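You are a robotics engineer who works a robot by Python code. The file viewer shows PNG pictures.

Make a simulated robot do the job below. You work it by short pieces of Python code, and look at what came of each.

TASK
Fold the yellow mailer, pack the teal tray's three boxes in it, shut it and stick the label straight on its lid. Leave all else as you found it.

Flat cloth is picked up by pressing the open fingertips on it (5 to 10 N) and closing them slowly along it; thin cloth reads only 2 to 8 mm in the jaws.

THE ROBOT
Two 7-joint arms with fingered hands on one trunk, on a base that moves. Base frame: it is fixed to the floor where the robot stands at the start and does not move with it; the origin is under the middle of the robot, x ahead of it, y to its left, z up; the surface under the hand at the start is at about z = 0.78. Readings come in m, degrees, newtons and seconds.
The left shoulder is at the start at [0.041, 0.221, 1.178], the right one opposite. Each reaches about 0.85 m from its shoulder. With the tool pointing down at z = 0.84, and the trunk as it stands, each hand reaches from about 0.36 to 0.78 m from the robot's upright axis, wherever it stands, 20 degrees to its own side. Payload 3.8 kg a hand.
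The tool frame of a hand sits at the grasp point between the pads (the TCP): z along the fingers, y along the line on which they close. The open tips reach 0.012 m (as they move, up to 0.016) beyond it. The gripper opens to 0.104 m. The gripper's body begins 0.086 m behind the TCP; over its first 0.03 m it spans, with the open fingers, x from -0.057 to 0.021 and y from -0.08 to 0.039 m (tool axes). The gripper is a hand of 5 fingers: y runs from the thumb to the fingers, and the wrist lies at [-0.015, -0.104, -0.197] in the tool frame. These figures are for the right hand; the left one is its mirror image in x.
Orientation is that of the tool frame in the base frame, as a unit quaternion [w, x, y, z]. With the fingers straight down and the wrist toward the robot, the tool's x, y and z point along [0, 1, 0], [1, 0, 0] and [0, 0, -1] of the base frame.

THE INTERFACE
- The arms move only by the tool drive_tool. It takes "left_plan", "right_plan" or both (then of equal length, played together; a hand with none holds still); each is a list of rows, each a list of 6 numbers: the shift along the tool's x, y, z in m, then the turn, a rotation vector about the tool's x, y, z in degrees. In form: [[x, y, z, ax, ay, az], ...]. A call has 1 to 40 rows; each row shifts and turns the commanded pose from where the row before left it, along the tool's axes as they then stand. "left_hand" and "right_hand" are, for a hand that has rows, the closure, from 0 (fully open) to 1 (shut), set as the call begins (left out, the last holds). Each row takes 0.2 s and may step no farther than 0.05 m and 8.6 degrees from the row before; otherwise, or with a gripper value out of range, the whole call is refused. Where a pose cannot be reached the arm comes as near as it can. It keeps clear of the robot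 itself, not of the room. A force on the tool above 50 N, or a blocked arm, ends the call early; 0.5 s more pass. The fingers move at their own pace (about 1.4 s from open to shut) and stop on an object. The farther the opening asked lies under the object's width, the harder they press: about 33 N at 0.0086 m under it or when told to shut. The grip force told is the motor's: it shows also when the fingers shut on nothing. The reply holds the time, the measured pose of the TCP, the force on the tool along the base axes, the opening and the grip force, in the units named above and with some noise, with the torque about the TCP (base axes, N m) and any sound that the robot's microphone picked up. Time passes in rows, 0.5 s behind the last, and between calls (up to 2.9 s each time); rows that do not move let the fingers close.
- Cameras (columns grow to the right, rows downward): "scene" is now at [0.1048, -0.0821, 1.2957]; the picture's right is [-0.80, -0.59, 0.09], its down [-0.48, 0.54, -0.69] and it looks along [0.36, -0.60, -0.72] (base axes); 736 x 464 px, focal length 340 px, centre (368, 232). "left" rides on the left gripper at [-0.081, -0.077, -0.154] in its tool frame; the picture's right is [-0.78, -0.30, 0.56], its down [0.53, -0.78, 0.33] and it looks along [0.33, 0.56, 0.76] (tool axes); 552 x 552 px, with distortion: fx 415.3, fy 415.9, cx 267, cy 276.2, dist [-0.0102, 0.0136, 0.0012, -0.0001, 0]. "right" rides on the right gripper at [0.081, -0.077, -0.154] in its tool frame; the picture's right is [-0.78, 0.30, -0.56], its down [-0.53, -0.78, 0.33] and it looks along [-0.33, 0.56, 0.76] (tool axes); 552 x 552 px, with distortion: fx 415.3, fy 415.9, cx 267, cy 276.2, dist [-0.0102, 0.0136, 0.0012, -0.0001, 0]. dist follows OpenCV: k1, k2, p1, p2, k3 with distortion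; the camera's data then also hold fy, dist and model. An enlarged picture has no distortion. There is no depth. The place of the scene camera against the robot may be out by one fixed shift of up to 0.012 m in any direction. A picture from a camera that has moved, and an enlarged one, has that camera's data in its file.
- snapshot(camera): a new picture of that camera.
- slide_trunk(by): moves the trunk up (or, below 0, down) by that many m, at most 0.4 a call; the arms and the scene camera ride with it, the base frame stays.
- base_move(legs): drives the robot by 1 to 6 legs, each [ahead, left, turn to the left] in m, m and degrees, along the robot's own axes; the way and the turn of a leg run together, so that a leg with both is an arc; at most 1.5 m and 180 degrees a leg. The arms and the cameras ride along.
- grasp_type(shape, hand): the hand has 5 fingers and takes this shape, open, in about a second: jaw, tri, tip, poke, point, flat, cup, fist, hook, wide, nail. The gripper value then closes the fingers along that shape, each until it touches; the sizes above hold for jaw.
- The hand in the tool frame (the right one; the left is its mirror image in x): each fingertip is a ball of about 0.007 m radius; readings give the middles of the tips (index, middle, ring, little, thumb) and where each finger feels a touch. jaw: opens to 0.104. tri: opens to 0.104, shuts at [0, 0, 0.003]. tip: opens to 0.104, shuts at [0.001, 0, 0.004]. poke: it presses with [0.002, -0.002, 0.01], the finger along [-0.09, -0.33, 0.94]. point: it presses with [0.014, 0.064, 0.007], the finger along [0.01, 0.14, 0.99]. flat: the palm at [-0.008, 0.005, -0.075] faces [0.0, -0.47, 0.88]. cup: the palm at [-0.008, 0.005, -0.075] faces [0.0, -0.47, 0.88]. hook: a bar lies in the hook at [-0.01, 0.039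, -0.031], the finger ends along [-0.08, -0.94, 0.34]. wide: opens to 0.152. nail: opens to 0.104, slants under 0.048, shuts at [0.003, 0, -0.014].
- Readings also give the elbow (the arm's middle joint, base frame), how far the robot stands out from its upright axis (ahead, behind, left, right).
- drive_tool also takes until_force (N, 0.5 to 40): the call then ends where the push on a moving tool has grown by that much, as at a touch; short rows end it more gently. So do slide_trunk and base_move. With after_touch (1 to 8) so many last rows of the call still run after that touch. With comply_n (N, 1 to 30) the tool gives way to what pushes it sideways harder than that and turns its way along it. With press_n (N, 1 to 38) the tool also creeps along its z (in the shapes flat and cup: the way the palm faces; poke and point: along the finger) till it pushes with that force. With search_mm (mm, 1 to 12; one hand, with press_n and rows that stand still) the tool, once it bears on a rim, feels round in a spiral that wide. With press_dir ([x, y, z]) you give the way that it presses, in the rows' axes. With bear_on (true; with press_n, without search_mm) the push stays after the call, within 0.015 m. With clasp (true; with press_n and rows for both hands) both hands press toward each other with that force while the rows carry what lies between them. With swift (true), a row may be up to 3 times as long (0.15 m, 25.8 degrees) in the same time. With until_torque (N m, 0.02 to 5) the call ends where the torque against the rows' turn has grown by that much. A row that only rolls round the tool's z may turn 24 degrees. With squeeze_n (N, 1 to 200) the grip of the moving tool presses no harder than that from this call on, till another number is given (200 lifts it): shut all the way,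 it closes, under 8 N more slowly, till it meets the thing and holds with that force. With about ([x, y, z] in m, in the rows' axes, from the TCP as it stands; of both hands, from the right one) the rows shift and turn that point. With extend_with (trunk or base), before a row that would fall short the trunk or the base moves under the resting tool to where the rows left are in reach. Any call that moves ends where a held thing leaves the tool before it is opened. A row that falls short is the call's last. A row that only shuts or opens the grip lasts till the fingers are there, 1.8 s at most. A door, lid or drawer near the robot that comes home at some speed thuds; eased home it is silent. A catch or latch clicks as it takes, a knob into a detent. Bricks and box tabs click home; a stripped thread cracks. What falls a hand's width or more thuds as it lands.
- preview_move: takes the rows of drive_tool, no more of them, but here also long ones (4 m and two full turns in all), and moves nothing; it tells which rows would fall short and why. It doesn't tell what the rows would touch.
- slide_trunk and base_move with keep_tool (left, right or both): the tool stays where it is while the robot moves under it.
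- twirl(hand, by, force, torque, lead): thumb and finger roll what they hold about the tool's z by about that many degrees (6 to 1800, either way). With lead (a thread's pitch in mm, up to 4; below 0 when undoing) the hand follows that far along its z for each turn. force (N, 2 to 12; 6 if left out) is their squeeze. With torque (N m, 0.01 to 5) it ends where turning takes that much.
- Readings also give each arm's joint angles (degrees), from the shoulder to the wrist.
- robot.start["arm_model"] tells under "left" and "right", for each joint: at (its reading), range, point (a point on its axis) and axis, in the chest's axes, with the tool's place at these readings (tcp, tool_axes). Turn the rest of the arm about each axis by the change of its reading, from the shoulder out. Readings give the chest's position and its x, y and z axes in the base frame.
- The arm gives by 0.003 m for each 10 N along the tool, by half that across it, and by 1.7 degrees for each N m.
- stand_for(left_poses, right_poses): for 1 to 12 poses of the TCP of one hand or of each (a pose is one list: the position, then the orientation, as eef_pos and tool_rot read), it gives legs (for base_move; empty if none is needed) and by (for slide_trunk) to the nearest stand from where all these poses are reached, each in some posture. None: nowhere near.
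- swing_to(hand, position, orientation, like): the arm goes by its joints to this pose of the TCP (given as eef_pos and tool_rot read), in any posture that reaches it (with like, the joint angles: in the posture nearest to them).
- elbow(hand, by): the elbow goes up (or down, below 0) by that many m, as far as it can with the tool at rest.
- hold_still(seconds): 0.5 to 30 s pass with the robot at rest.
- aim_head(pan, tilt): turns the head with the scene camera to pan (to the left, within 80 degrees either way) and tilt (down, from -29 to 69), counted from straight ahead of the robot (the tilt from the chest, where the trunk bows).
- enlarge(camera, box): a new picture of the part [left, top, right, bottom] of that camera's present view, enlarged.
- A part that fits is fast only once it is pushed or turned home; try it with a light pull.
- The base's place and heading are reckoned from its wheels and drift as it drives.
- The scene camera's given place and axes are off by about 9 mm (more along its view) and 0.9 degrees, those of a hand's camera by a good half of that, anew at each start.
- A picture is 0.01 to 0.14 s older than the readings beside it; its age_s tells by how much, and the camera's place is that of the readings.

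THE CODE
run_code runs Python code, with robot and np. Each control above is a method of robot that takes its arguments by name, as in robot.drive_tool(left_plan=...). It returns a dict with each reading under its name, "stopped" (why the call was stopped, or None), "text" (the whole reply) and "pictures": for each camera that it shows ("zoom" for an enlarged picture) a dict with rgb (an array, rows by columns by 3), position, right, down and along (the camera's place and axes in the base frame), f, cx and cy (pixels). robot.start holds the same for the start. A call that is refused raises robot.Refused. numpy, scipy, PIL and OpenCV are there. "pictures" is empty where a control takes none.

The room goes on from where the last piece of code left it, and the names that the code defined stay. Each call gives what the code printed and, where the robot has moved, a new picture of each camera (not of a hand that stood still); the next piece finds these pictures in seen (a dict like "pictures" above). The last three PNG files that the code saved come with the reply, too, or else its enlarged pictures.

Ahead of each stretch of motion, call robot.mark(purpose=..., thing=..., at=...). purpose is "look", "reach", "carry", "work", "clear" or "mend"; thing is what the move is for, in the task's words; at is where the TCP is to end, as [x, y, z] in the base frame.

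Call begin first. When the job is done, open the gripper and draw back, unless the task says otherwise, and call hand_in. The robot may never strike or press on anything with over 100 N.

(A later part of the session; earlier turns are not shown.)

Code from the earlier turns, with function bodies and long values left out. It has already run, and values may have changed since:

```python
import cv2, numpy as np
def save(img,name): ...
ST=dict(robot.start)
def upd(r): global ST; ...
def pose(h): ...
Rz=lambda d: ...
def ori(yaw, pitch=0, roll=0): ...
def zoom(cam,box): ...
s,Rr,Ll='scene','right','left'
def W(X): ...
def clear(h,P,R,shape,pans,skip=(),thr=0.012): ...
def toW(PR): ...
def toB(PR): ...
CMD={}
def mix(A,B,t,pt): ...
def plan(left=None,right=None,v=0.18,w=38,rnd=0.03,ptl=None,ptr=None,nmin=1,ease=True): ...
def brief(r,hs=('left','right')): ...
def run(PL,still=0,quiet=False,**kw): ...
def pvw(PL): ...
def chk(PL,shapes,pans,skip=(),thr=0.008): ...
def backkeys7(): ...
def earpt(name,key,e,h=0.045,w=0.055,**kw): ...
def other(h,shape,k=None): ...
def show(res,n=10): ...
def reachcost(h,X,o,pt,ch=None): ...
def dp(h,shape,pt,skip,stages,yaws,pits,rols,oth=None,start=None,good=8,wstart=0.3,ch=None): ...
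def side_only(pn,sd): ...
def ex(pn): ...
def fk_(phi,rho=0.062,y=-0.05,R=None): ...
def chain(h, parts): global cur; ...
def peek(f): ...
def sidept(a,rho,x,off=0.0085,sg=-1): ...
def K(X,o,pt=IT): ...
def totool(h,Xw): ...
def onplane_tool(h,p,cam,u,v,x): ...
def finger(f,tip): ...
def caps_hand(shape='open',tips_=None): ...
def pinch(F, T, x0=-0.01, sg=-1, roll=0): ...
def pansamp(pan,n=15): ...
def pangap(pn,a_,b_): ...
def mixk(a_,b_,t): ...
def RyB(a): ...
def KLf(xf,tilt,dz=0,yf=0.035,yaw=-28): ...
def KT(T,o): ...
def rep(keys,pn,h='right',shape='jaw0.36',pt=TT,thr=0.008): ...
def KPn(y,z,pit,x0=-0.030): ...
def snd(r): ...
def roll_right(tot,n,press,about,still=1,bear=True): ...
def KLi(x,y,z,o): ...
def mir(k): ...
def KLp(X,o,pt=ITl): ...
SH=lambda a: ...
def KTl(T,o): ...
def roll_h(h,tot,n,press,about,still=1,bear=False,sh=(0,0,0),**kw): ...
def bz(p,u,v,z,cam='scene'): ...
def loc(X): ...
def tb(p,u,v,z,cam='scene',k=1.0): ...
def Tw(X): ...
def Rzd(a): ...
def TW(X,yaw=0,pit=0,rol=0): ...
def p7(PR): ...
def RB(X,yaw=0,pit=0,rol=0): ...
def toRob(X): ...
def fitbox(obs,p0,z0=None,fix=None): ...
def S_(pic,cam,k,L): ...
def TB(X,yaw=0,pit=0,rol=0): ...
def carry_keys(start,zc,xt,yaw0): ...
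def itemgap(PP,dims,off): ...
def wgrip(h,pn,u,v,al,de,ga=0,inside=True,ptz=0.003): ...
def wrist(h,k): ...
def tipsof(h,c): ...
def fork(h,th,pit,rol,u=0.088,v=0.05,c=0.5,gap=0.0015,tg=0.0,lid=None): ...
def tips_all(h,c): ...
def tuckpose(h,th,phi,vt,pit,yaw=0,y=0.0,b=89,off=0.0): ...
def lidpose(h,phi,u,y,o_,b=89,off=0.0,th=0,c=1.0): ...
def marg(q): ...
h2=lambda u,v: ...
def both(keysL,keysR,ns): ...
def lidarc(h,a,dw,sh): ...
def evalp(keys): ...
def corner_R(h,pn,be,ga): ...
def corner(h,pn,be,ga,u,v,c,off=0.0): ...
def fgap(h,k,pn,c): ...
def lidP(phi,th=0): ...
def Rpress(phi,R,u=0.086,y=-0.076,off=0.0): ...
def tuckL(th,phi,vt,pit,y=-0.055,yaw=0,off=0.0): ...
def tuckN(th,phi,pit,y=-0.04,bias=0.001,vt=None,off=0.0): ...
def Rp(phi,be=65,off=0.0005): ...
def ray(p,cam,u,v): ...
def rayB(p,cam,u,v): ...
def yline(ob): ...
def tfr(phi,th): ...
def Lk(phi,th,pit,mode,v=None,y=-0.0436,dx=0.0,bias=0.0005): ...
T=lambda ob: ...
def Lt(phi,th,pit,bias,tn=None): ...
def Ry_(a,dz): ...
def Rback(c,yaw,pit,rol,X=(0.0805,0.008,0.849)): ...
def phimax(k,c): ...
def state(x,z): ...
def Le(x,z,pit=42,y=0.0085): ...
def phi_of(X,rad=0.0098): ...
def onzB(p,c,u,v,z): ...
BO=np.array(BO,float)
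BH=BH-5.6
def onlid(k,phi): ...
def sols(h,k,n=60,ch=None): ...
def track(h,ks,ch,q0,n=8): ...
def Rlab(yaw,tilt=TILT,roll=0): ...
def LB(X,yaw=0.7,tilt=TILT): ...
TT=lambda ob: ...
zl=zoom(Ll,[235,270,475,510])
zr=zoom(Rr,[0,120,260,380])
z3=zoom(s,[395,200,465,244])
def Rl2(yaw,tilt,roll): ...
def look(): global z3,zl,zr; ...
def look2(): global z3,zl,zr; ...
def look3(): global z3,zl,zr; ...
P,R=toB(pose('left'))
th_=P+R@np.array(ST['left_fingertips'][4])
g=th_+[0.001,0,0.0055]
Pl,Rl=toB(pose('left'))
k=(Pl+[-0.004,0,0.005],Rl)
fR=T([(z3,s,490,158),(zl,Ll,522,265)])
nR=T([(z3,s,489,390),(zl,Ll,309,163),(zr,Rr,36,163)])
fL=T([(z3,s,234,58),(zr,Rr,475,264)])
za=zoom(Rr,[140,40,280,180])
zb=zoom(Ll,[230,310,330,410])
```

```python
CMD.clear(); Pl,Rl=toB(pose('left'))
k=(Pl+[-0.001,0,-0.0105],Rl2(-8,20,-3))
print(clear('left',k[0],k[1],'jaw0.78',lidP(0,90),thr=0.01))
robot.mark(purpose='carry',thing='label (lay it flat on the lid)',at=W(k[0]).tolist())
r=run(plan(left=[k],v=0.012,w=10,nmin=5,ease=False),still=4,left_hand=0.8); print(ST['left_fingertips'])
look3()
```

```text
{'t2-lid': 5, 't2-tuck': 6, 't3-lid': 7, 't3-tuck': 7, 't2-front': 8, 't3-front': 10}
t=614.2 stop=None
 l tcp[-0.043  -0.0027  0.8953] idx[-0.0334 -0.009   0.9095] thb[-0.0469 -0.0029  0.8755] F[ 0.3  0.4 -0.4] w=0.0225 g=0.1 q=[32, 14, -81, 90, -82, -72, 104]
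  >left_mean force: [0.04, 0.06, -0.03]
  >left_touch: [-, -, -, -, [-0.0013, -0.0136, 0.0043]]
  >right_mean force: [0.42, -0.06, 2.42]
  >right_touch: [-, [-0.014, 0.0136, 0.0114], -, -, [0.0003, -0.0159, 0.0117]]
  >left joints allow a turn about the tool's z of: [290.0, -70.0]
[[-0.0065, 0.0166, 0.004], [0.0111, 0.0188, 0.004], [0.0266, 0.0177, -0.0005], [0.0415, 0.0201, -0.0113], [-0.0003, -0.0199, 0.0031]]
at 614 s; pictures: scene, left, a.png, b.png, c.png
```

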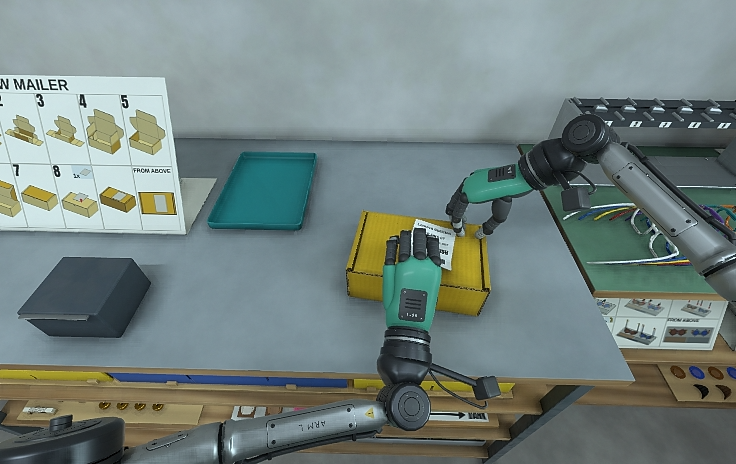

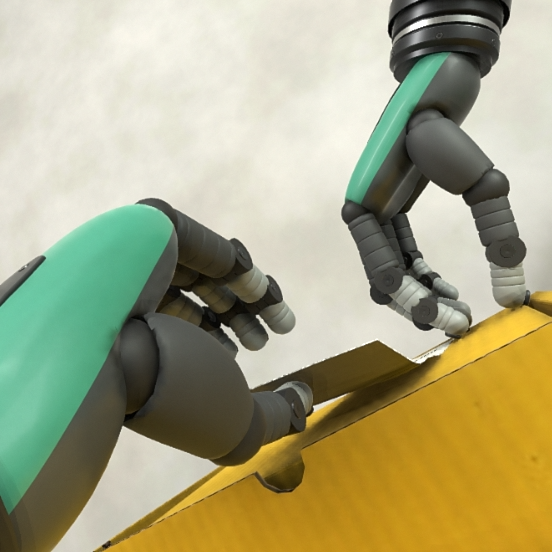

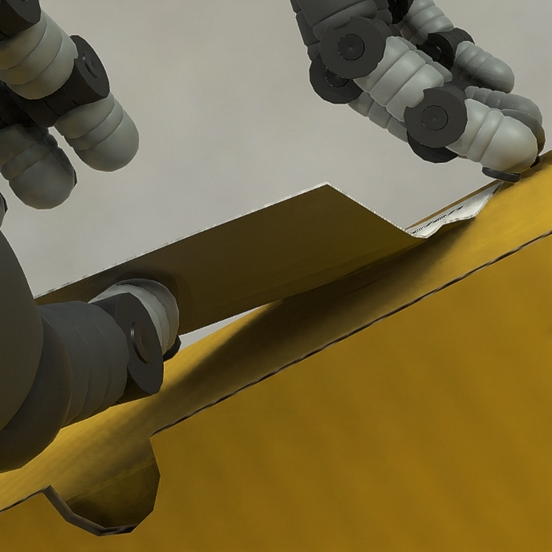

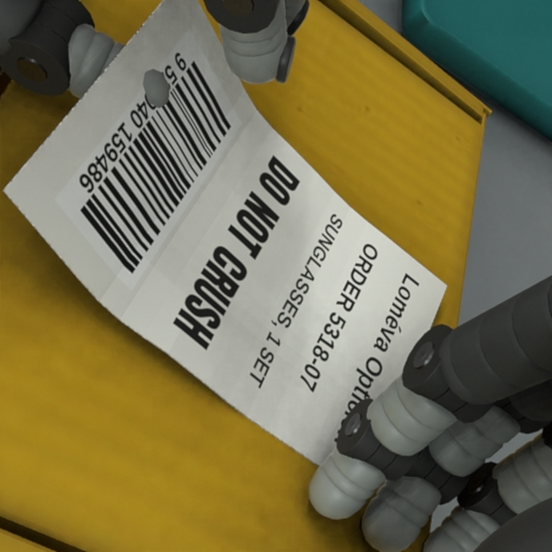

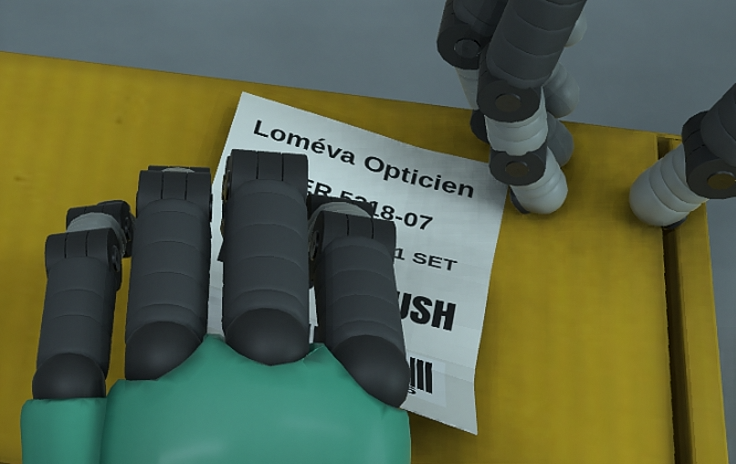

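```python
nR=T([(z3,s,477,435),(zl,Ll,327,183),(zr,Rr,4,191)]); fL=T([(z3,s,242,92),(zr,Rr,447,285)])
print('near R',nR,'far L',fL)
print('R kink',T([(z3,s,474,378),(zr,Rr,103,305)]),'R edge',onzB(z3,s,508,190,0.859),onzB(z3,s,491,280,0.860),onzB(zr,Rr,320,468,0.859),onzB(zr,Rr,230,407,0.860))
print('far edge',onzB(z3,s,488,162,0.859),onzB(z3,s,400,141,0.859))
```

```text
near R (array([-0.0596, -0.051 ,  0.8779]), 1.8) far L (array([0.0603, 0.0122, 0.8645]), 0.1)
R kink (array([-0.0298, -0.0534,  0.8619]), 0.4) R edge [ 0.0407 -0.0621  0.859 ] [ 0.0061 -0.0576  0.86  ] [ 0.0344 -0.0629  0.859 ] [ 0.0064 -0.0603  0.86  ]
far edge [ 0.0505 -0.0567  0.859 ] [ 0.0543 -0.0326  0.859 ]
at 614 s; pictures: none, as the robot has not moved
```

```python
CMD.clear(); Pl,Rl=toB(pose('left'))
c=np.array([0.025,-0.018,0.0]); Rq=Rz(8)
k=(c+Rq@(Pl-c)+[0.001,0,0.001],Rq@Rl); print(k[0])
robot.mark(purpose='mend',thing='label (turn it straight)',at=W(k[0]).tolist())
r=run(plan(left=[k],v=0.012,w=10,nmin=5,ease=False),still=2)
def look3():
    global zl,zr,z3
    zl=zoom(Ll,[235,260,475,500]); zr=zoom(Rr,[80,80,380,380]); z3=zoom(s,[385,205,485,275])
    save(zl['rgb'],'a.png'); save(zr['rgb'],'b.png'); save(z3['rgb'],'c.png')
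look3()
```

```text
[-0.0435 -0.0123  0.8963]
t=616.1 stop=None
 l tcp[-0.0426 -0.0123  0.8954] idx[-0.0321 -0.0172  0.9095] thb[-0.0463 -0.0125  0.8743] F[-0.1  0.2  1. ] w=0.0200 g=0.1 q=[30, 7, -80, 85, -83, -79, 100]
  >left_mean force: [0.05, -0.26, 0.19]
  >left_touch: [-, -, -, -, [-0.0007, -0.015, 0.0043]]
  >right_mean force: [0.05, 0.24, 2.77]
  >right_touch: [-, [-0.0141, 0.0113, 0.012], -, -, -]
  >left joints allow a turn about the tool's z of: [260.0, -40.0]
at 616 s; pictures: scene, left, a.png, b.png, c.png
```

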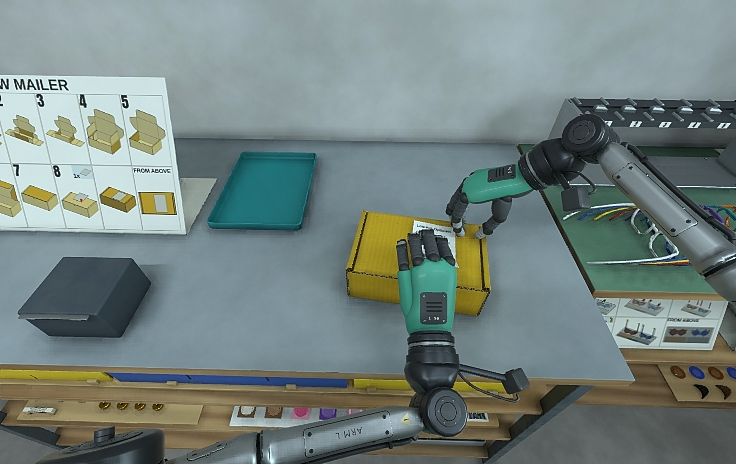

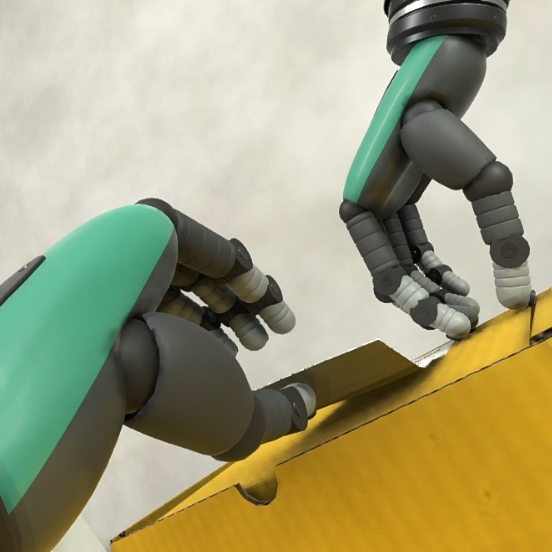

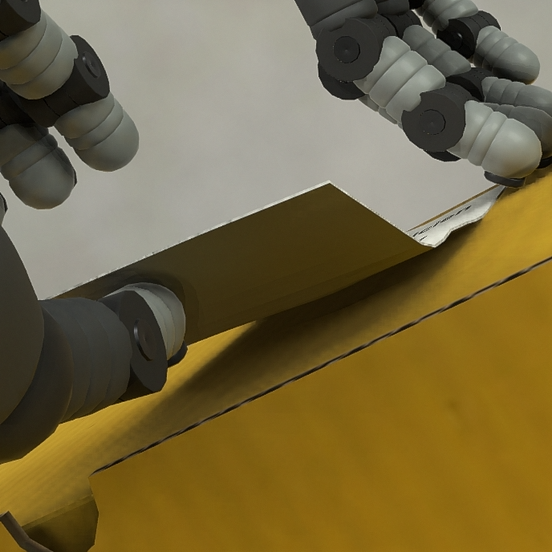

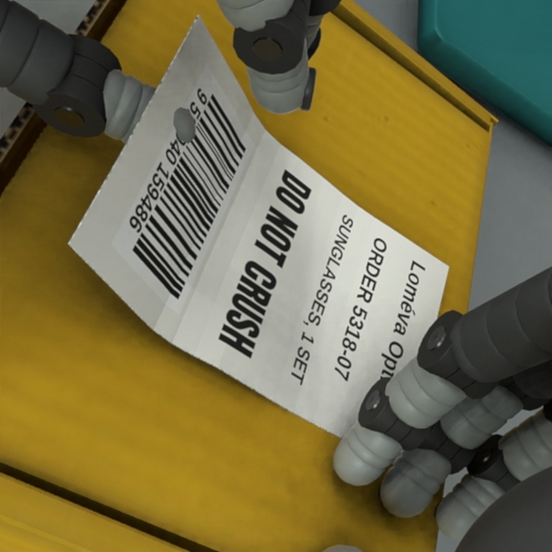

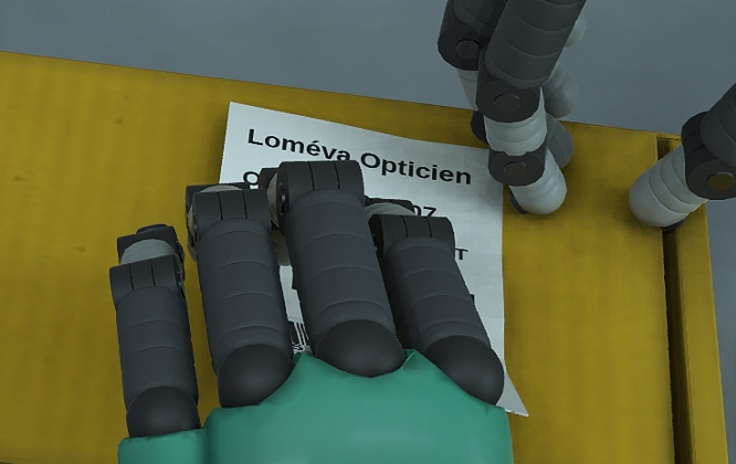

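```python
nR=T([(z3,s,528,416),(zl,Ll,330,181),(zr,Rr,69,243)]); fL=T([(z3,s,230,101),(zr,Rr,448,267)])
print('near R',nR,'far L',fL)
print('R kink',T([(z3,s,505,372),(zr,Rr,160,337)]),'R edge',onzB(z3,s,503,190,0.859),onzB(z3,s,503,280,0.860),onzB(zr,Rr,338,436,0.859),onzB(zr,Rr,260,392,0.860))
print('far edge',onzB(z3,s,487,151,0.859),onzB(z3,s,400,137,0.859))
print('L edge', [onzB(zr,Rr,u,v,z) for u,v,z in [(448,267,0.863),(350,200,0.863),(266,130,0.867),(197,15,0.885)]])
```

```text
near R (array([-0.0534, -0.0628,  0.8797]), 1.6) far L (array([0.0568, 0.0151, 0.8634]), 0.3)
R kink (array([-0.0233, -0.0614,  0.859 ]), 0.2) R edge [ 0.0405 -0.0608  0.859 ] [ 0.0066 -0.0607  0.86  ] [ 0.0321 -0.0623  0.859 ] [ 0.006  -0.0622  0.86  ]
far edge [ 0.0548 -0.0565  0.859 ] [ 0.0559 -0.0326  0.859 ]
L edge [array([0.0567, 0.0152, 0.863 ]), array([0.0148, 0.015 , 0.863 ]), array([-0.0196,  0.0148,  0.867 ]), array([-0.0523,  0.0157,  0.885 ])]
at 616 s; pictures: none, as the robot has not moved
```

```python
CMD.clear(); Pr,Rr0=toB(pose('right'))
kPin=(np.array([0.036,-0.023,0.866]),ori(84,1,0))
robot.mark(purpose='reach',thing='far end of the label',at=W(kPin[0]+[0,0,0.012]).tolist())
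PL=plan(right=[(Pr+[0,-0.001,0.014],Rr0),(kPin[0]+[0,-0.004,0.021],kPin[1]),(kPin[0]+[0,0,0.013],kPin[1])],v=0.08,rnd=0.006); print(chk(PL,{'right':'jaw0.66','left':'jaw0.80'},lidP(0,90),thr=0.002))
r=run(PL,right_hand=0.66)
robot.mark(purpose='work',thing='far end of the label (press it on the lid)',at=W(kPin[0]).tolist())
r=run(plan(right=[kPin],v=0.012,ease=False),still=3,until_force=9)
print([l for l in r['text'].split('\n') if 'sound' in l or 'hear' in l])
def look4():
    global zl,zr,z3
    zl=zoom(Ll,[235,260,475,500]); zr=zoom(Rr,[20,190,360,530]); z3=zoom(s,[385,205,485,275])
    save(zl['rgb'],'a.png'); save(zr['rgb'],'b.png'); save(z3['rgb'],'c.png')
look4()
```

```text
near: {} gap: (50, 'i3', 'i1', 3)
t=618.0 stop=None
 r tcp[ 0.0361 -0.025   0.8797] idx[ 0.0322 -0.0004  0.8753] thb[ 0.0338 -0.051   0.8766] F[0.3 0.1 0.5] w=0.0358 g=0.1 q=[52, 30, -40, 78, 76, -76, -49]
  >left_touch: [-, -, -, -, [-0.0007, -0.016, 0.0054]]
  >right joints allow a turn about the tool's z of: [140.0, -60.0]
t=619.8 stop=stopped in row 7 (right hand): the force on the tool changed by as much as was asked; the commanded pose now lies on the row's line, as far along as the tool got
 r tcp[ 0.0369 -0.0228  0.873 ] idx[0.033  0.0018 0.8686] thb[ 0.0342 -0.048   0.87  ] F[ 0.2 -1.2  1.4] w=0.0357 g=0.0 q=[52, 30, -41, 77, 76, -75, -49]
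  >left_touch: [-, -, -, -, [0.0003, -0.0161, 0.0051]]
  >right_touch: [-, -, -, -, [0.0037, -0.0292, 0.0115]]
  >right joints allow a turn about the tool's z of: [140.0, -60.0]
  >stopped in row 7 (right hand): the force on the tool changed by as much as was asked; the commanded pose now lies on the row's line, as far along as the tool got
[]
at 620 s; pictures: scene, right, a.png, b.png, c.png
```

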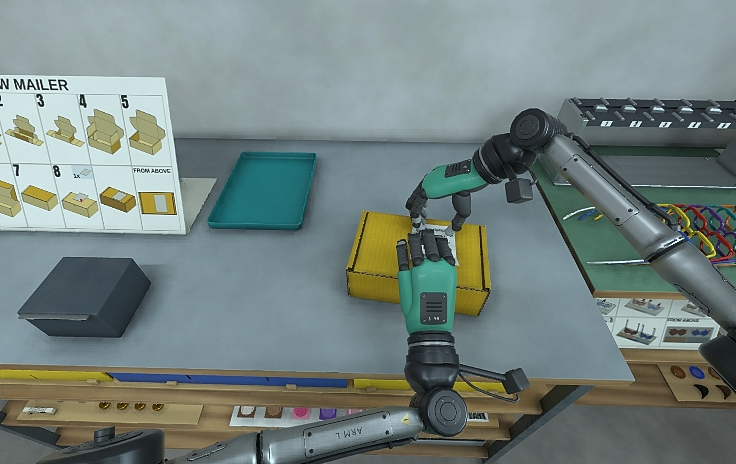

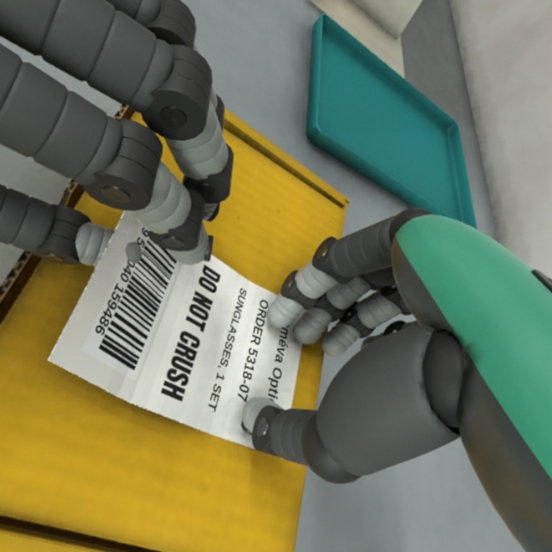

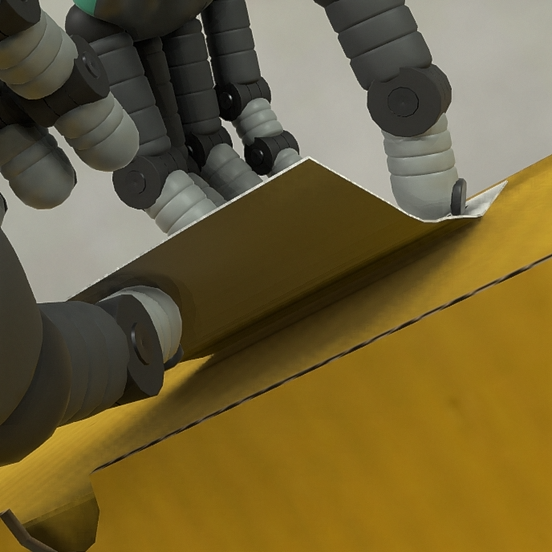

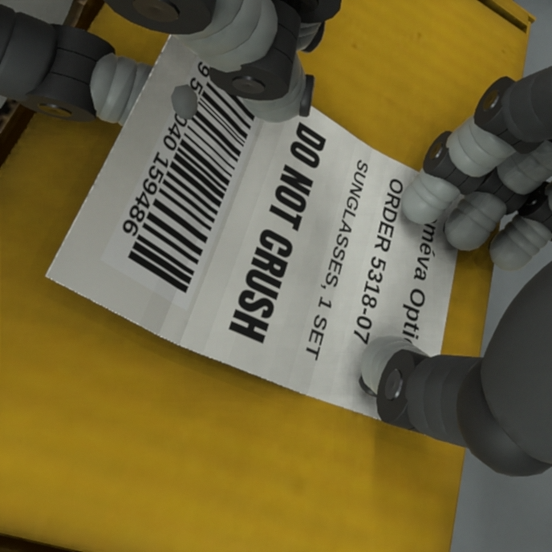

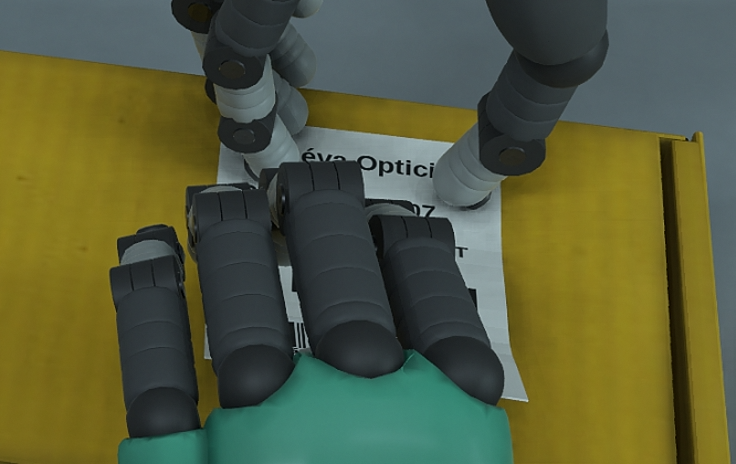

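```python
CMD.clear()
r=upd(robot.drive_tool(right_plan=[[0]*6]*5,press_n=7,bear_on=True)); brief(r,['right'])
Pl,Rl=toB(pose('left'))
k=(Pl+[-0.045,0,0.0],Rl)
robot.mark(purpose='clear',thing='label (draw the thumb out from under it)',at=W(k[0]).tolist())
r=run(plan(left=[k],v=0.04),still=3,quiet=True); brief(r)
look4()
```

```text
t=621.3 stop=None
 r tcp[ 0.0371 -0.0216  0.8722] idx[0.0332 0.0029 0.8678] thb[ 0.0346 -0.0474  0.8677] F[-0.7  0.4  8. ] w=0.0333 g=0.1 q=[52, 30, -41, 77, 76, -75, -50]
  >left_mean force: [0.86, 0.24, -0.13]
  >left_touch: [-, -, -, -, [0.0008, -0.0152, 0.0031]]
  >right_mean force: [-0.54, 0.12, 6.5]
  >right_still pressing with: 7
  >right_touch: [-, [-0.0153, 0.0225, 0.012], -, -, [0.0033, -0.0292, 0.0115]]
  >right joints allow a turn about the tool's z of: [170.0, -60.0]
t=624.1 stop=None
 l tcp[-0.0881 -0.0113  0.8951] idx[-0.0776 -0.0162  0.9092] thb[-0.0916 -0.0116  0.8759] F[-0.5 -0.3  0.3] w=0.0216 g=0.1 q=[26, 10, -82, 91, -86, -82, 97]
 r tcp[ 0.0369 -0.0211  0.872 ] idx[0.0336 0.0046 0.8681] thb[ 0.0337 -0.049   0.8687] F[-1.2  2.8  8. ] w=0.0374 g=0.1 q=[52, 29, -41, 76, 76, -75, -49]
  >left_mean force: [0.11, -0.16, -0.08]
  >right_mean force: [0.95, 2.58, 7.77]
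  >right_still pressing with: 7
  >right_touch: [-, -, -, -, [0.0038, -0.0315, 0.0123]]
  >left joints allow a turn about the tool's z of: [250.0, -50.0]
at 624 s; pictures: scene, left, a.png, b.png, c.png
```

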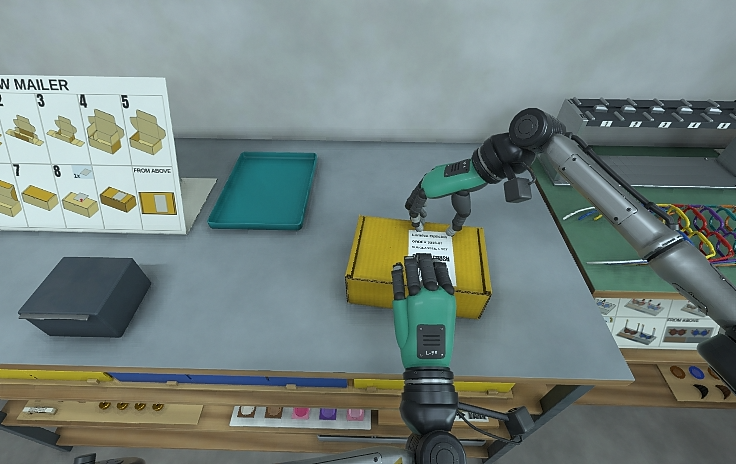

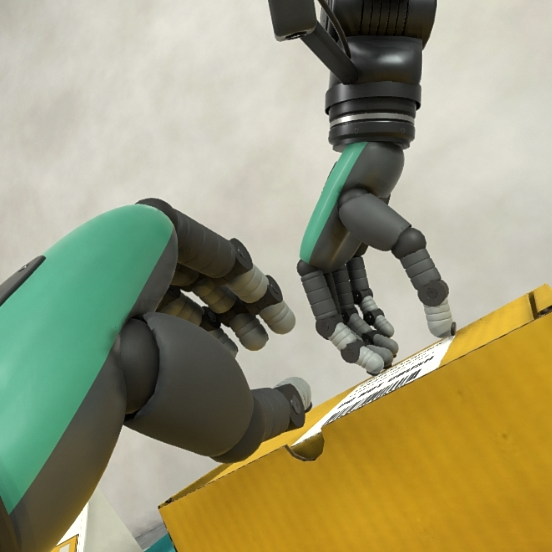

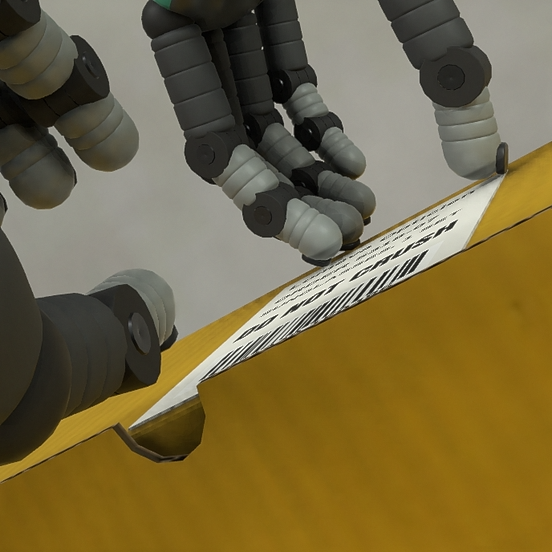

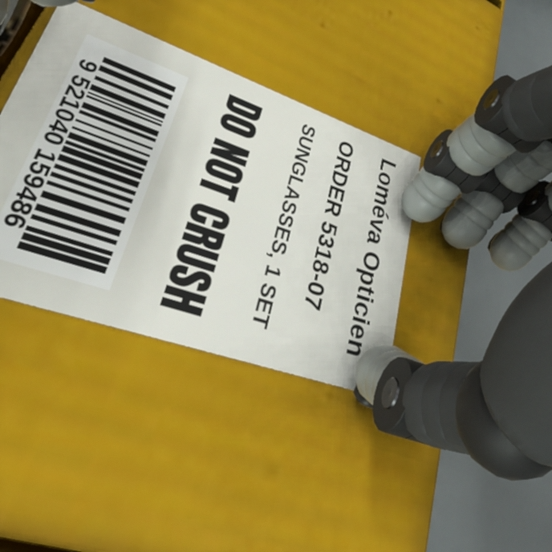

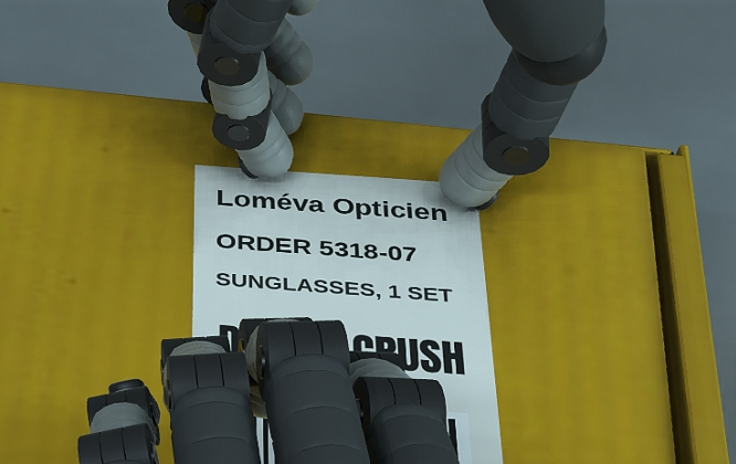

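```python
zs=zoom(s,[330,195,530,335]); save(zs['rgb'],'a.png')
pr=robot.snapshot(camera='right')['pictures']['right']; save(cv2.resize(pr['rgb'],None,fx=2,fy=2,interpolation=cv2.INTER_CUBIC),'b.png')
print('label far L',onzB(z3,s,195,165,0.859),'far edge',onzB(z3,s,438,182,0.859),'R edge',onzB(z3,s,480,212,0.859),onzB(z3,s,501,460,0.859),'L edge',onzB(z3,s,192,335,0.859))
print('near L',onzB(zr,Rr,60,-3,0.859),'near edge',onzB(zr,Rr,0,105,0.859))
print('back edge',onzB(z3,s,5,84,0.8585),onzB(z3,s,640,148,0.8585),'BR',onzB(z3,s,687,146,0.859))
```

```text
label far L [0.0348 0.0225 0.859 ] far edge [ 0.0403 -0.0433  0.859 ] R edge [ 0.031  -0.0547  0.859 ] [-0.0518 -0.0604  0.859 ] L edge [-0.0258  0.0175  0.859 ]
near L [-0.0797  0.0097  0.859 ] near edge [-0.0773 -0.0239  0.859 ]
back edge [0.0576 0.0788 0.8585] [ 0.064  -0.0982  0.8585] BR [ 0.0666 -0.1109  0.859 ]
at 624 s; pictures: a.png, b.png
```

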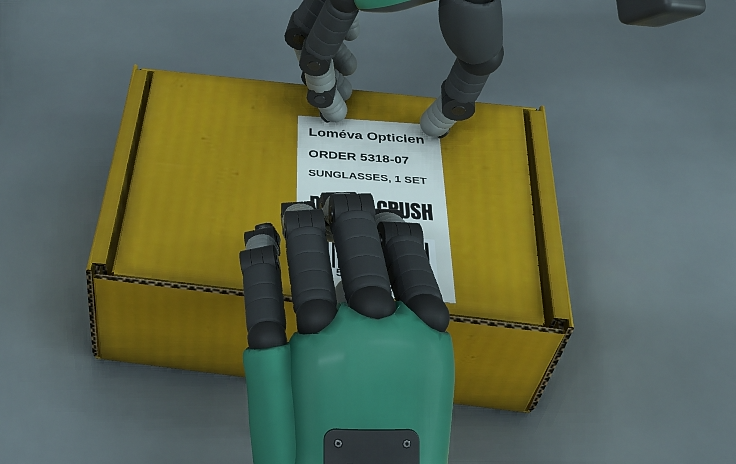

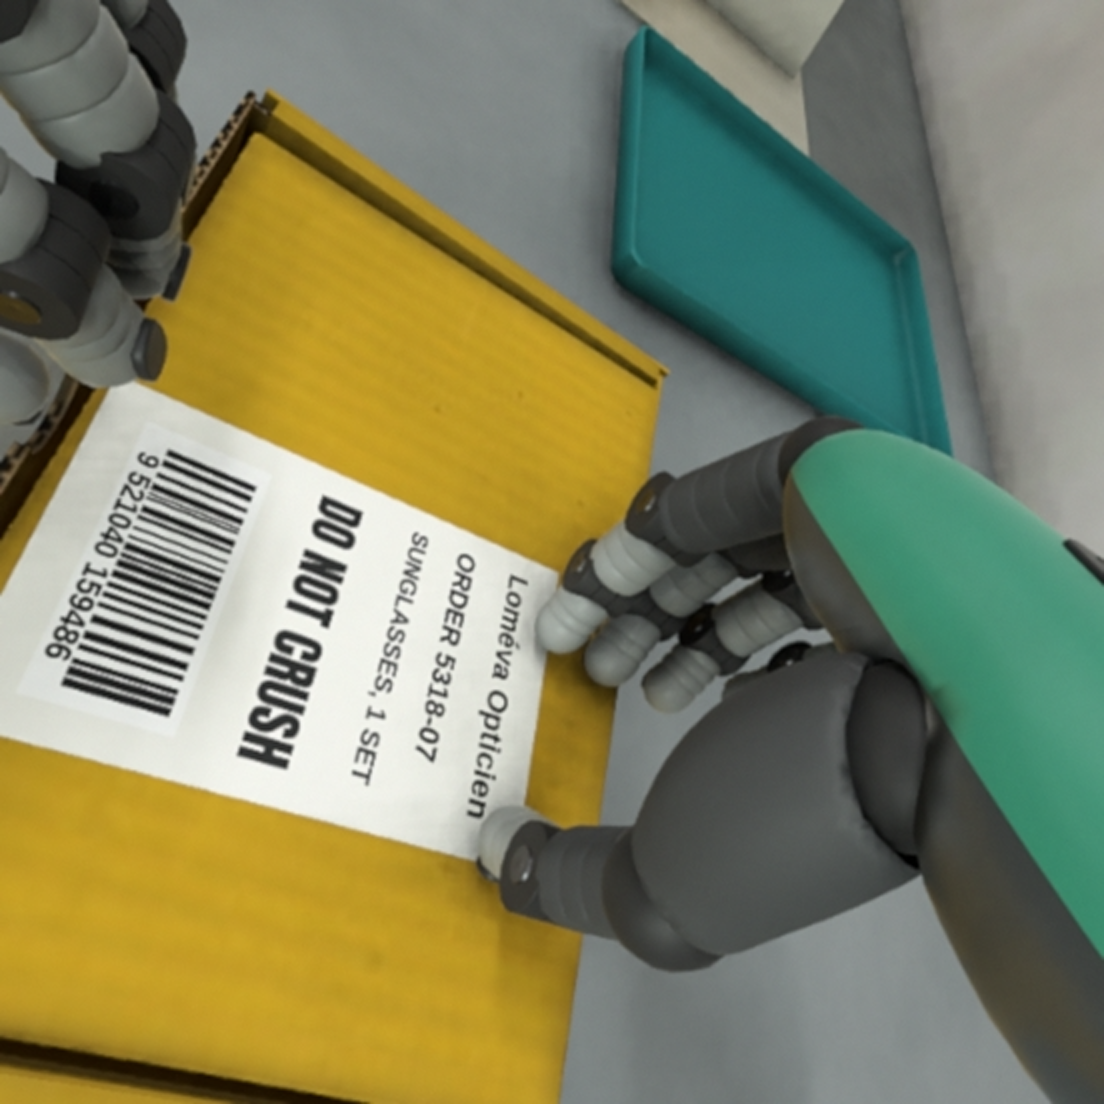

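```python
def boxfit(zs,pts):
    C=np.array([onzB(zs,s,u,v,0.859) for u,v in pts]); return C,C.mean(0),np.degrees(np.arctan2(-(C[0,0]+C[2,0]-C[1,0]-C[3,0]),C[0,1]+C[2,1]-C[1,1]-C[3,1]))
C,c,a=boxfit(zs,[(86,268),(574,327),(136,66),(543,107)]); print(C,c,a)
BO[:2]=W(c)[:2]; BH=BH+a; CMD.clear()
L=[onzB(zs,s,u,v,0.8585) for u,v in [(298,116),(455,303),(441,140)]]; print(L)
print('far L',onzB(z3,s,195,165,0.8585),'far edge',onzB(z3,s,438,182,0.8585),'R edge',onzB(z3,s,480,212,0.8585),onzB(z3,s,501,460,0.8585),'L edge',onzB(z3,s,192,335,0.8585))
za=zoom(Rr,[0,170,110,280]); save(za['rgb'],'a.png'); brief(ST)
```

```text
[[-0.0865  0.114   0.859 ]
 [-0.0789 -0.1169  0.859 ]
 [ 0.0576  0.1176  0.859 ]
 [ 0.0658 -0.1103  0.859 ]] [-0.0105  0.0011  0.859 ] 1.972353313660701
[array([0.0462, 0.0198, 0.8585]), array([-0.0665, -0.0613,  0.8585]), array([ 0.0394, -0.0575,  0.8585])]
far L [0.0465 0.0198 0.8585] far edge [ 0.0497 -0.0462  0.8585] R edge [ 0.04   -0.0573  0.8585] [-0.043  -0.0602  0.8585] L edge [-0.0143  0.0169  0.8585]
t=624.1 stop=None
 l tcp[-0.078  -0.0097  0.8951] idx[-0.0677 -0.0149  0.9092] thb[-0.0815 -0.0099  0.8759] F[-0.5 -0.3  0.3] w=0.0216 g=0.1 q=[26, 10, -82, 91, -86, -82, 97]
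 r tcp[ 0.0466 -0.0239  0.872 ] idx[0.0442 0.002  0.8681] thb[ 0.0425 -0.0516  0.8687] F[-1.1  2.8  8. ] w=0.0374 g=0.1 q=[52, 29, -41, 76, 76, -75, -49]
  >left_mean force: [0.11, -0.16, -0.08]
  >right_mean force: [0.95, 2.58, 7.77]
  >right_still pressing with: 7
  >right_touch: [-, -, -, -, [0.0038, -0.0315, 0.0123]]
  >left joints allow a turn about the tool's z of: [250.0, -50.0]
at 624 s; pictures: a.png
```

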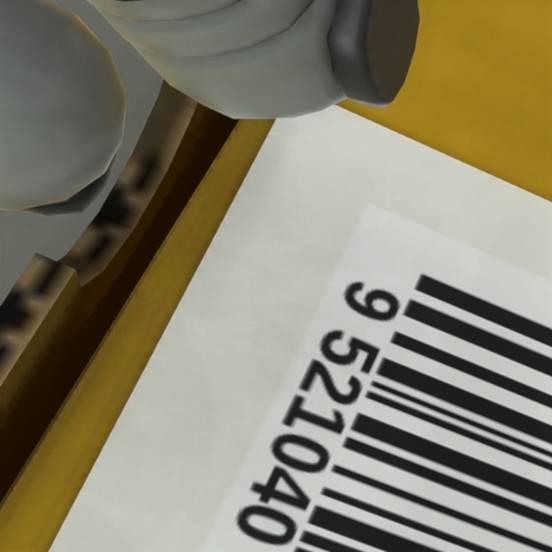

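```python
CMD.clear(); Pr,Rr0=toB(pose('right')); Pl,Rl=toB(pose('left'))
kN=(np.array([-0.054,-0.0235,0.8715]),ori(86.5,1.5,0))
kl=(np.array([-0.125,0.045,0.905]),ori(5,62,0))
PL=plan(left=[kl],right=[(Pr+[-0.002,0,0.014],Rr0),(kN[0]+[0.004,0,0.015],kN[1]),(kN[0]+[0,0,0.005],kN[1])],v=0.12,rnd=0.008)
print(pvw(PL)); print(chk(PL,{'right':'jaw0.66','left':'jaw0.80'},lidP(0,90),thr=0.002))
robot.mark(purpose='reach',thing='near end of the label',at=W(kN[0]).tolist())
r=run(PL)
robot.mark(purpose='work',thing='label (press and smooth it on the lid)',at=W(kN[0]+[0.01,0,0]).tolist())
r=upd(robot.drive_tool(right_plan=[[0]*6]*5,press_n=5)); CMD.pop('right',None); brief(r,['right'])
zs=zoom(s,[330,195,530,335]); save(zs['rgb'],'a.png')
```

```text
7 rows: every row is in reach
near: {} gap: (42, 'i3', 'i1', 5)
t=625.9 stop=None
 l tcp[-0.1242  0.0434  0.9066] idx[-0.1124  0.0379  0.9194] thb[-0.1302  0.0429  0.8881] F[-0.   0.1  0. ] w=0.0216 g=0.2 q=[22, 26, -82, 114, -78, -80, 91]
 r tcp[-0.055  -0.0242  0.8734] idx[-0.0595  0.0014  0.8701] thb[-0.0569 -0.0492  0.8704] F[-0.2  0.1 -0.3] w=0.0349 g=0.0 q=[38, 40, -38, 103, 77, -74, -42]
  >left joints allow a turn about the tool's z of: [280.0, -90.0]
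  >right joints allow a turn about the tool's z of: [120.0, -150.0]
t=627.1 stop=None
 r tcp[-0.0536 -0.0245  0.8703] idx[-0.0581  0.0011  0.8669] thb[-0.0556 -0.0495  0.8674] F[0.5 0.1 4.8] w=0.0352 g=0.0 q=[38, 40, -39, 102, 77, -74, -42]
  >left_mean force: [0.07, -0.04, -0.09]
  >right_mean force: [0.0, -0.24, 2.93]
  >right_touch: [-, -, -, -, [0.004, -0.0305, 0.0124]]
  >right joints allow a turn about the tool's z of: [140.0, -150.0]
at 627 s; pictures: scene, right, left, a.png
```

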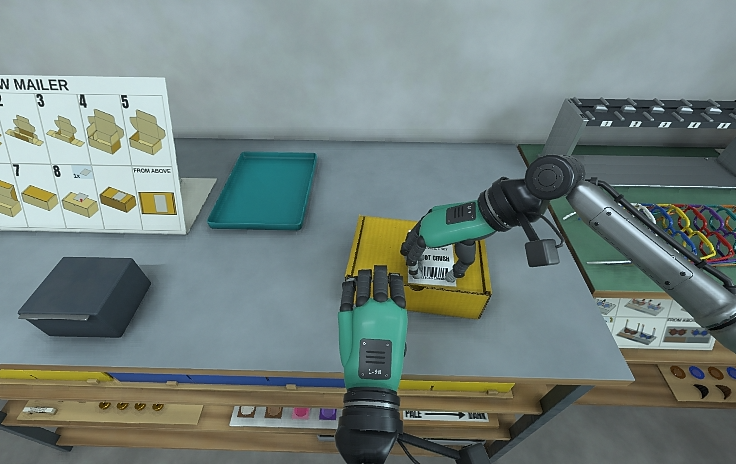

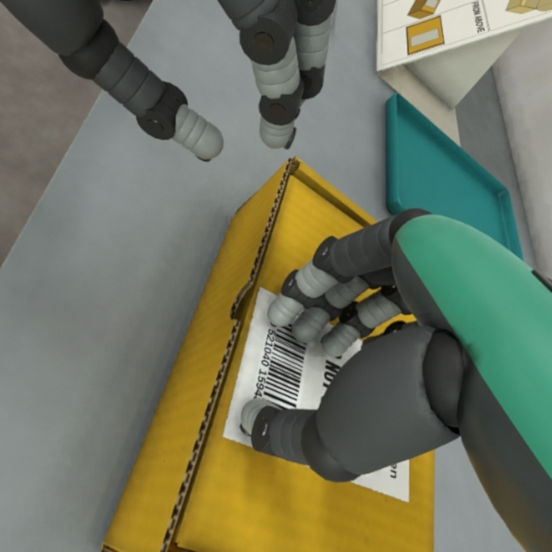

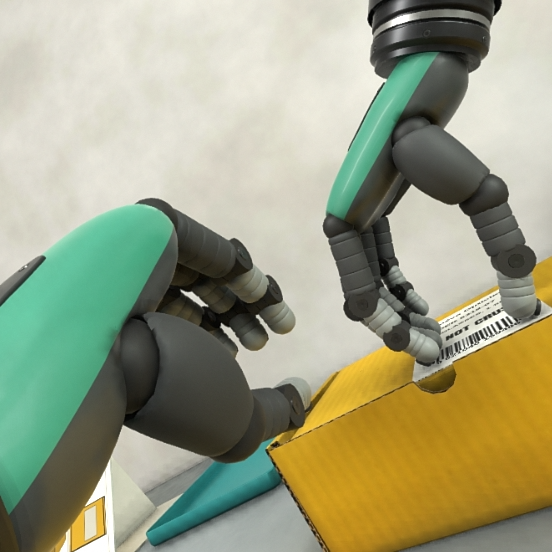

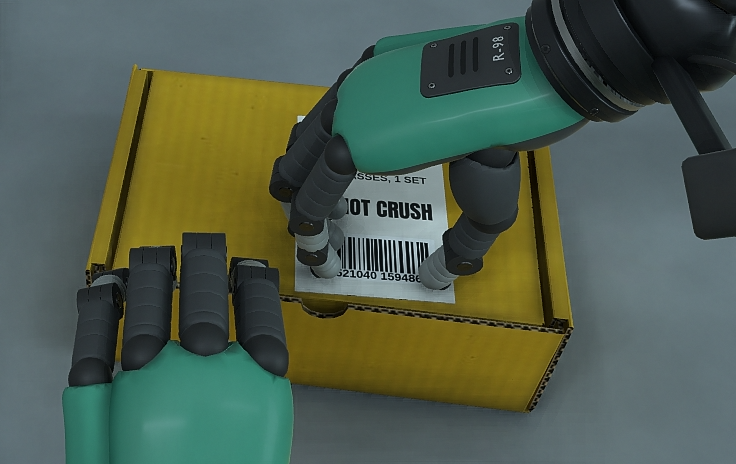

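```python
CMD.clear(); Pr,Rr0=toB(pose('right'))
k1=(Pr,ori(86.5,-0.3,0)); c=np.array([-0.01,-0.0215,0]); Rq=Rz(-2.5)
k2=(c+Rq@(Pr-c)+[0.0105,0.002,0],Rq@k1[1])
PL={'right':[toW(k1)]*2+[toW(mix(k1,k2,t,np.zeros(3))) for t in (0.25,0.5,0.75,1.0)]}
r=run(PL,still=1,press_n=6)
zs=zoom(s,[330,195,530,335]); save(zs['rgb'],'a.png')
```

```text
t=629.0 stop=None
 r tcp[-0.0443 -0.0208  0.8705] idx[-0.0476  0.0049  0.8665] thb[-0.0477 -0.0466  0.8679] F[-1.4 -1.5  6.4] w=0.0349 g=0.0 q=[40, 39, -40, 101, 74, -74, -39]
  >right_touch: [-, [-0.0141, 0.0215, 0.0125], -, -, [0.0047, -0.0292, 0.0123]]
  >right joints allow a turn about the tool's z of: [120.0, -150.0]
at 629 s; pictures: scene, right, a.png
```

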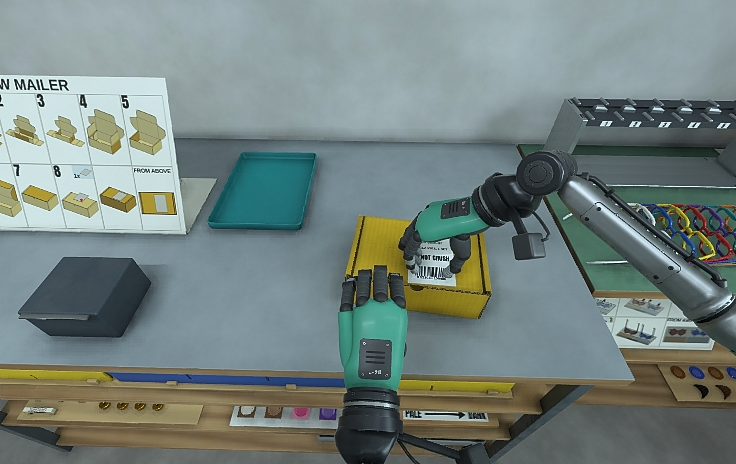

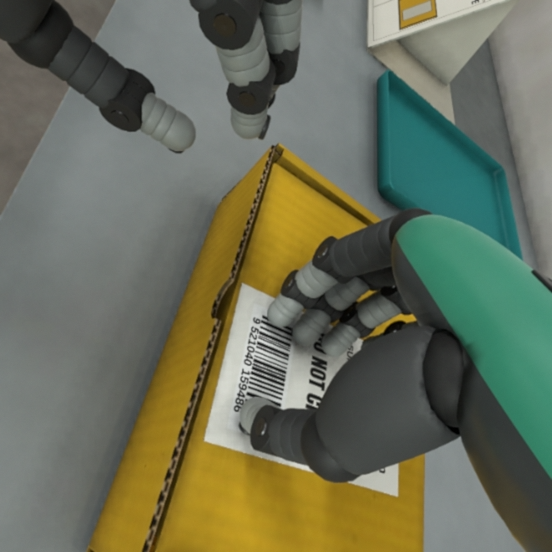

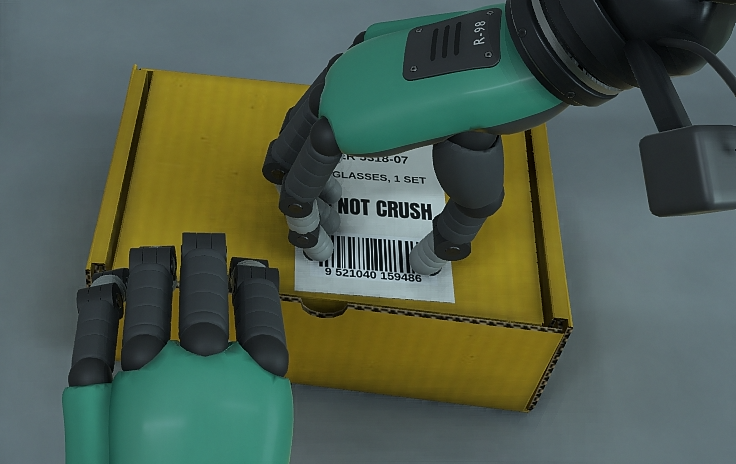

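```python
CMD.clear(); Pr,Rr0=toB(pose('right'))
k2=(np.array([0.044,-0.0185,Pr[2]]),ori(86,0,0))
robot.mark(purpose='work',thing='label (press and smooth it on the lid)',at=W(k2[0]).tolist())
PL=plan(right=[k2],v=0.03,ease=False)
r=run(PL,still=2,press_n=7)
zs=zoom(s,[330,195,530,335]); save(zs['rgb'],'a.png')
```

```text
t=633.0 stop=None
 r tcp[ 0.0445 -0.0166  0.873 ] idx[0.0402 0.009  0.869 ] thb[ 0.0439 -0.0416  0.8702] F[-2.   1.5  6. ] w=0.0357 g=0.0 q=[53, 28, -41, 74, 76, -77, -53]
  >left_mean force: [-0.28, -0.19, -0.09]
  >right_mean force: [-2.22, 0.81, 6.74]
  >right_touch: [-, [-0.0147, 0.0237, 0.0121], -, -, -]
  >right joints allow a turn about the tool's z of: [170.0, -50.0]
at 633 s; pictures: scene, right, a.png
```

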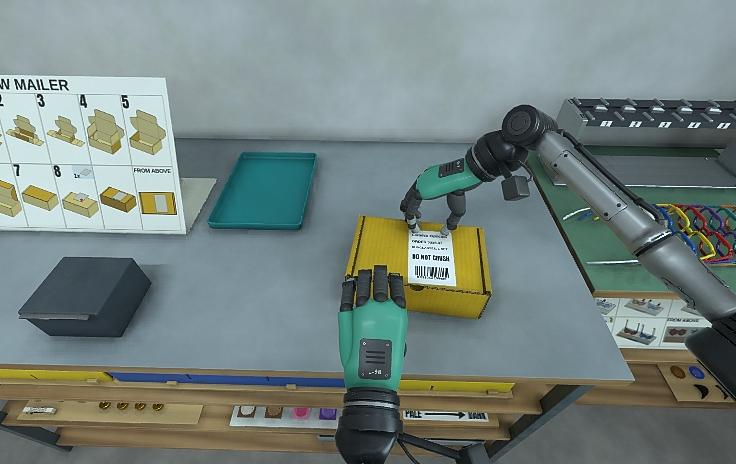

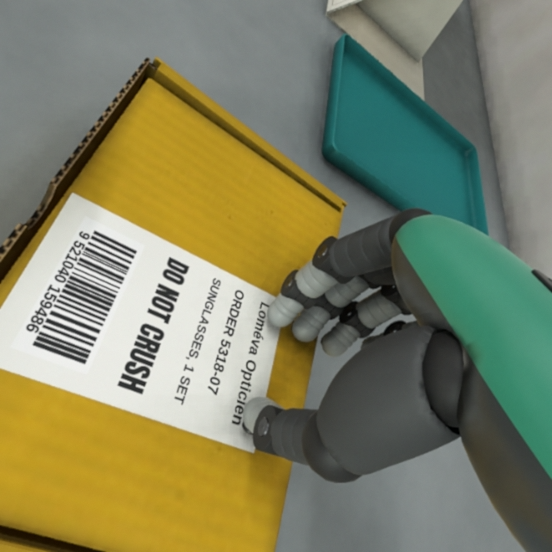

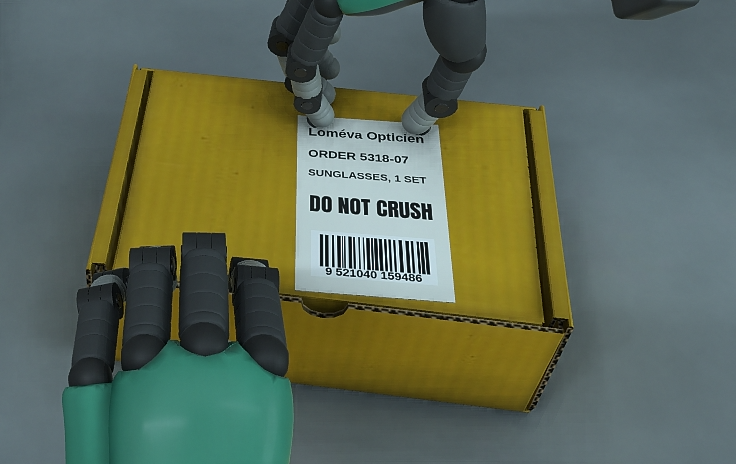

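```python
CMD.clear(); Pr,Rr0=toB(pose('right'))
k1=(np.array([0.040,-0.033,0.8745]),ori(86,3.5,2))
robot.mark(purpose='work',thing='label (press and smooth it on the lid)',at=W(np.array([-0.056,-0.037,0.870])).tolist())
r=run(plan(right=[(Pr+[-0.002,-0.006,0.004],ori(86,2,1)),k1],v=0.04,rnd=0.002,ease=False),right_hand=0.85,quiet=True)
CMD.clear(); Pr,Rr0=toB(pose('right'))
k2=(np.array([-0.010,-0.035,Pr[2]-0.001]),k1[1])
PL={'right':[toW((Pr,k1[1]))]*4+plan(right=[k2],v=0.03,ease=False)['right']}
r=run(PL,press_n=9)
CMD.clear(); Pr,Rr0=toB(pose('right'))
k3=(np.array([-0.056,-0.037,Pr[2]-0.001]),k1[1])
r=run(plan(right=[k3],v=0.03,ease=False),still=2,press_n=9)
zs=zoom(s,[330,195,530,335]); save(zs['rgb'],'a.png')
```

```text
t=637.0 stop=None
 r tcp[-0.0089 -0.0352  0.8716] idx[-0.0144 -0.0205  0.8687] thb[-0.0124 -0.0504  0.8678] F[ 1.9 -2.5  7. ] w=0.0159 g=0.2 q=[43, 36, -37, 90, 80, -76, -49]
  >right_touch: [-, -, -, -, [0.0023, -0.0181, 0.0118]]
  >right joints allow a turn about the tool's z of: [130.0, -130.0]
t=639.2 stop=None
 r tcp[-0.0566 -0.0345  0.8709] idx[-0.0621 -0.0197  0.8679] thb[-0.0571 -0.0501  0.8661] F[3.1 0.5 8.3] w=0.0148 g=0.0 q=[36, 41, -35, 102, 79, -74, -44]
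  >left_mean force: [-0.39, 0.33, -0.14]
  >right_mean force: [3.41, -0.66, 8.88]
  >right_touch: [-, -, -, -, [0.0032, -0.0187, 0.0114]]
  >right joints allow a turn about the tool's z of: [120.0, -150.0]
at 639 s; pictures: scene, right, a.png
```

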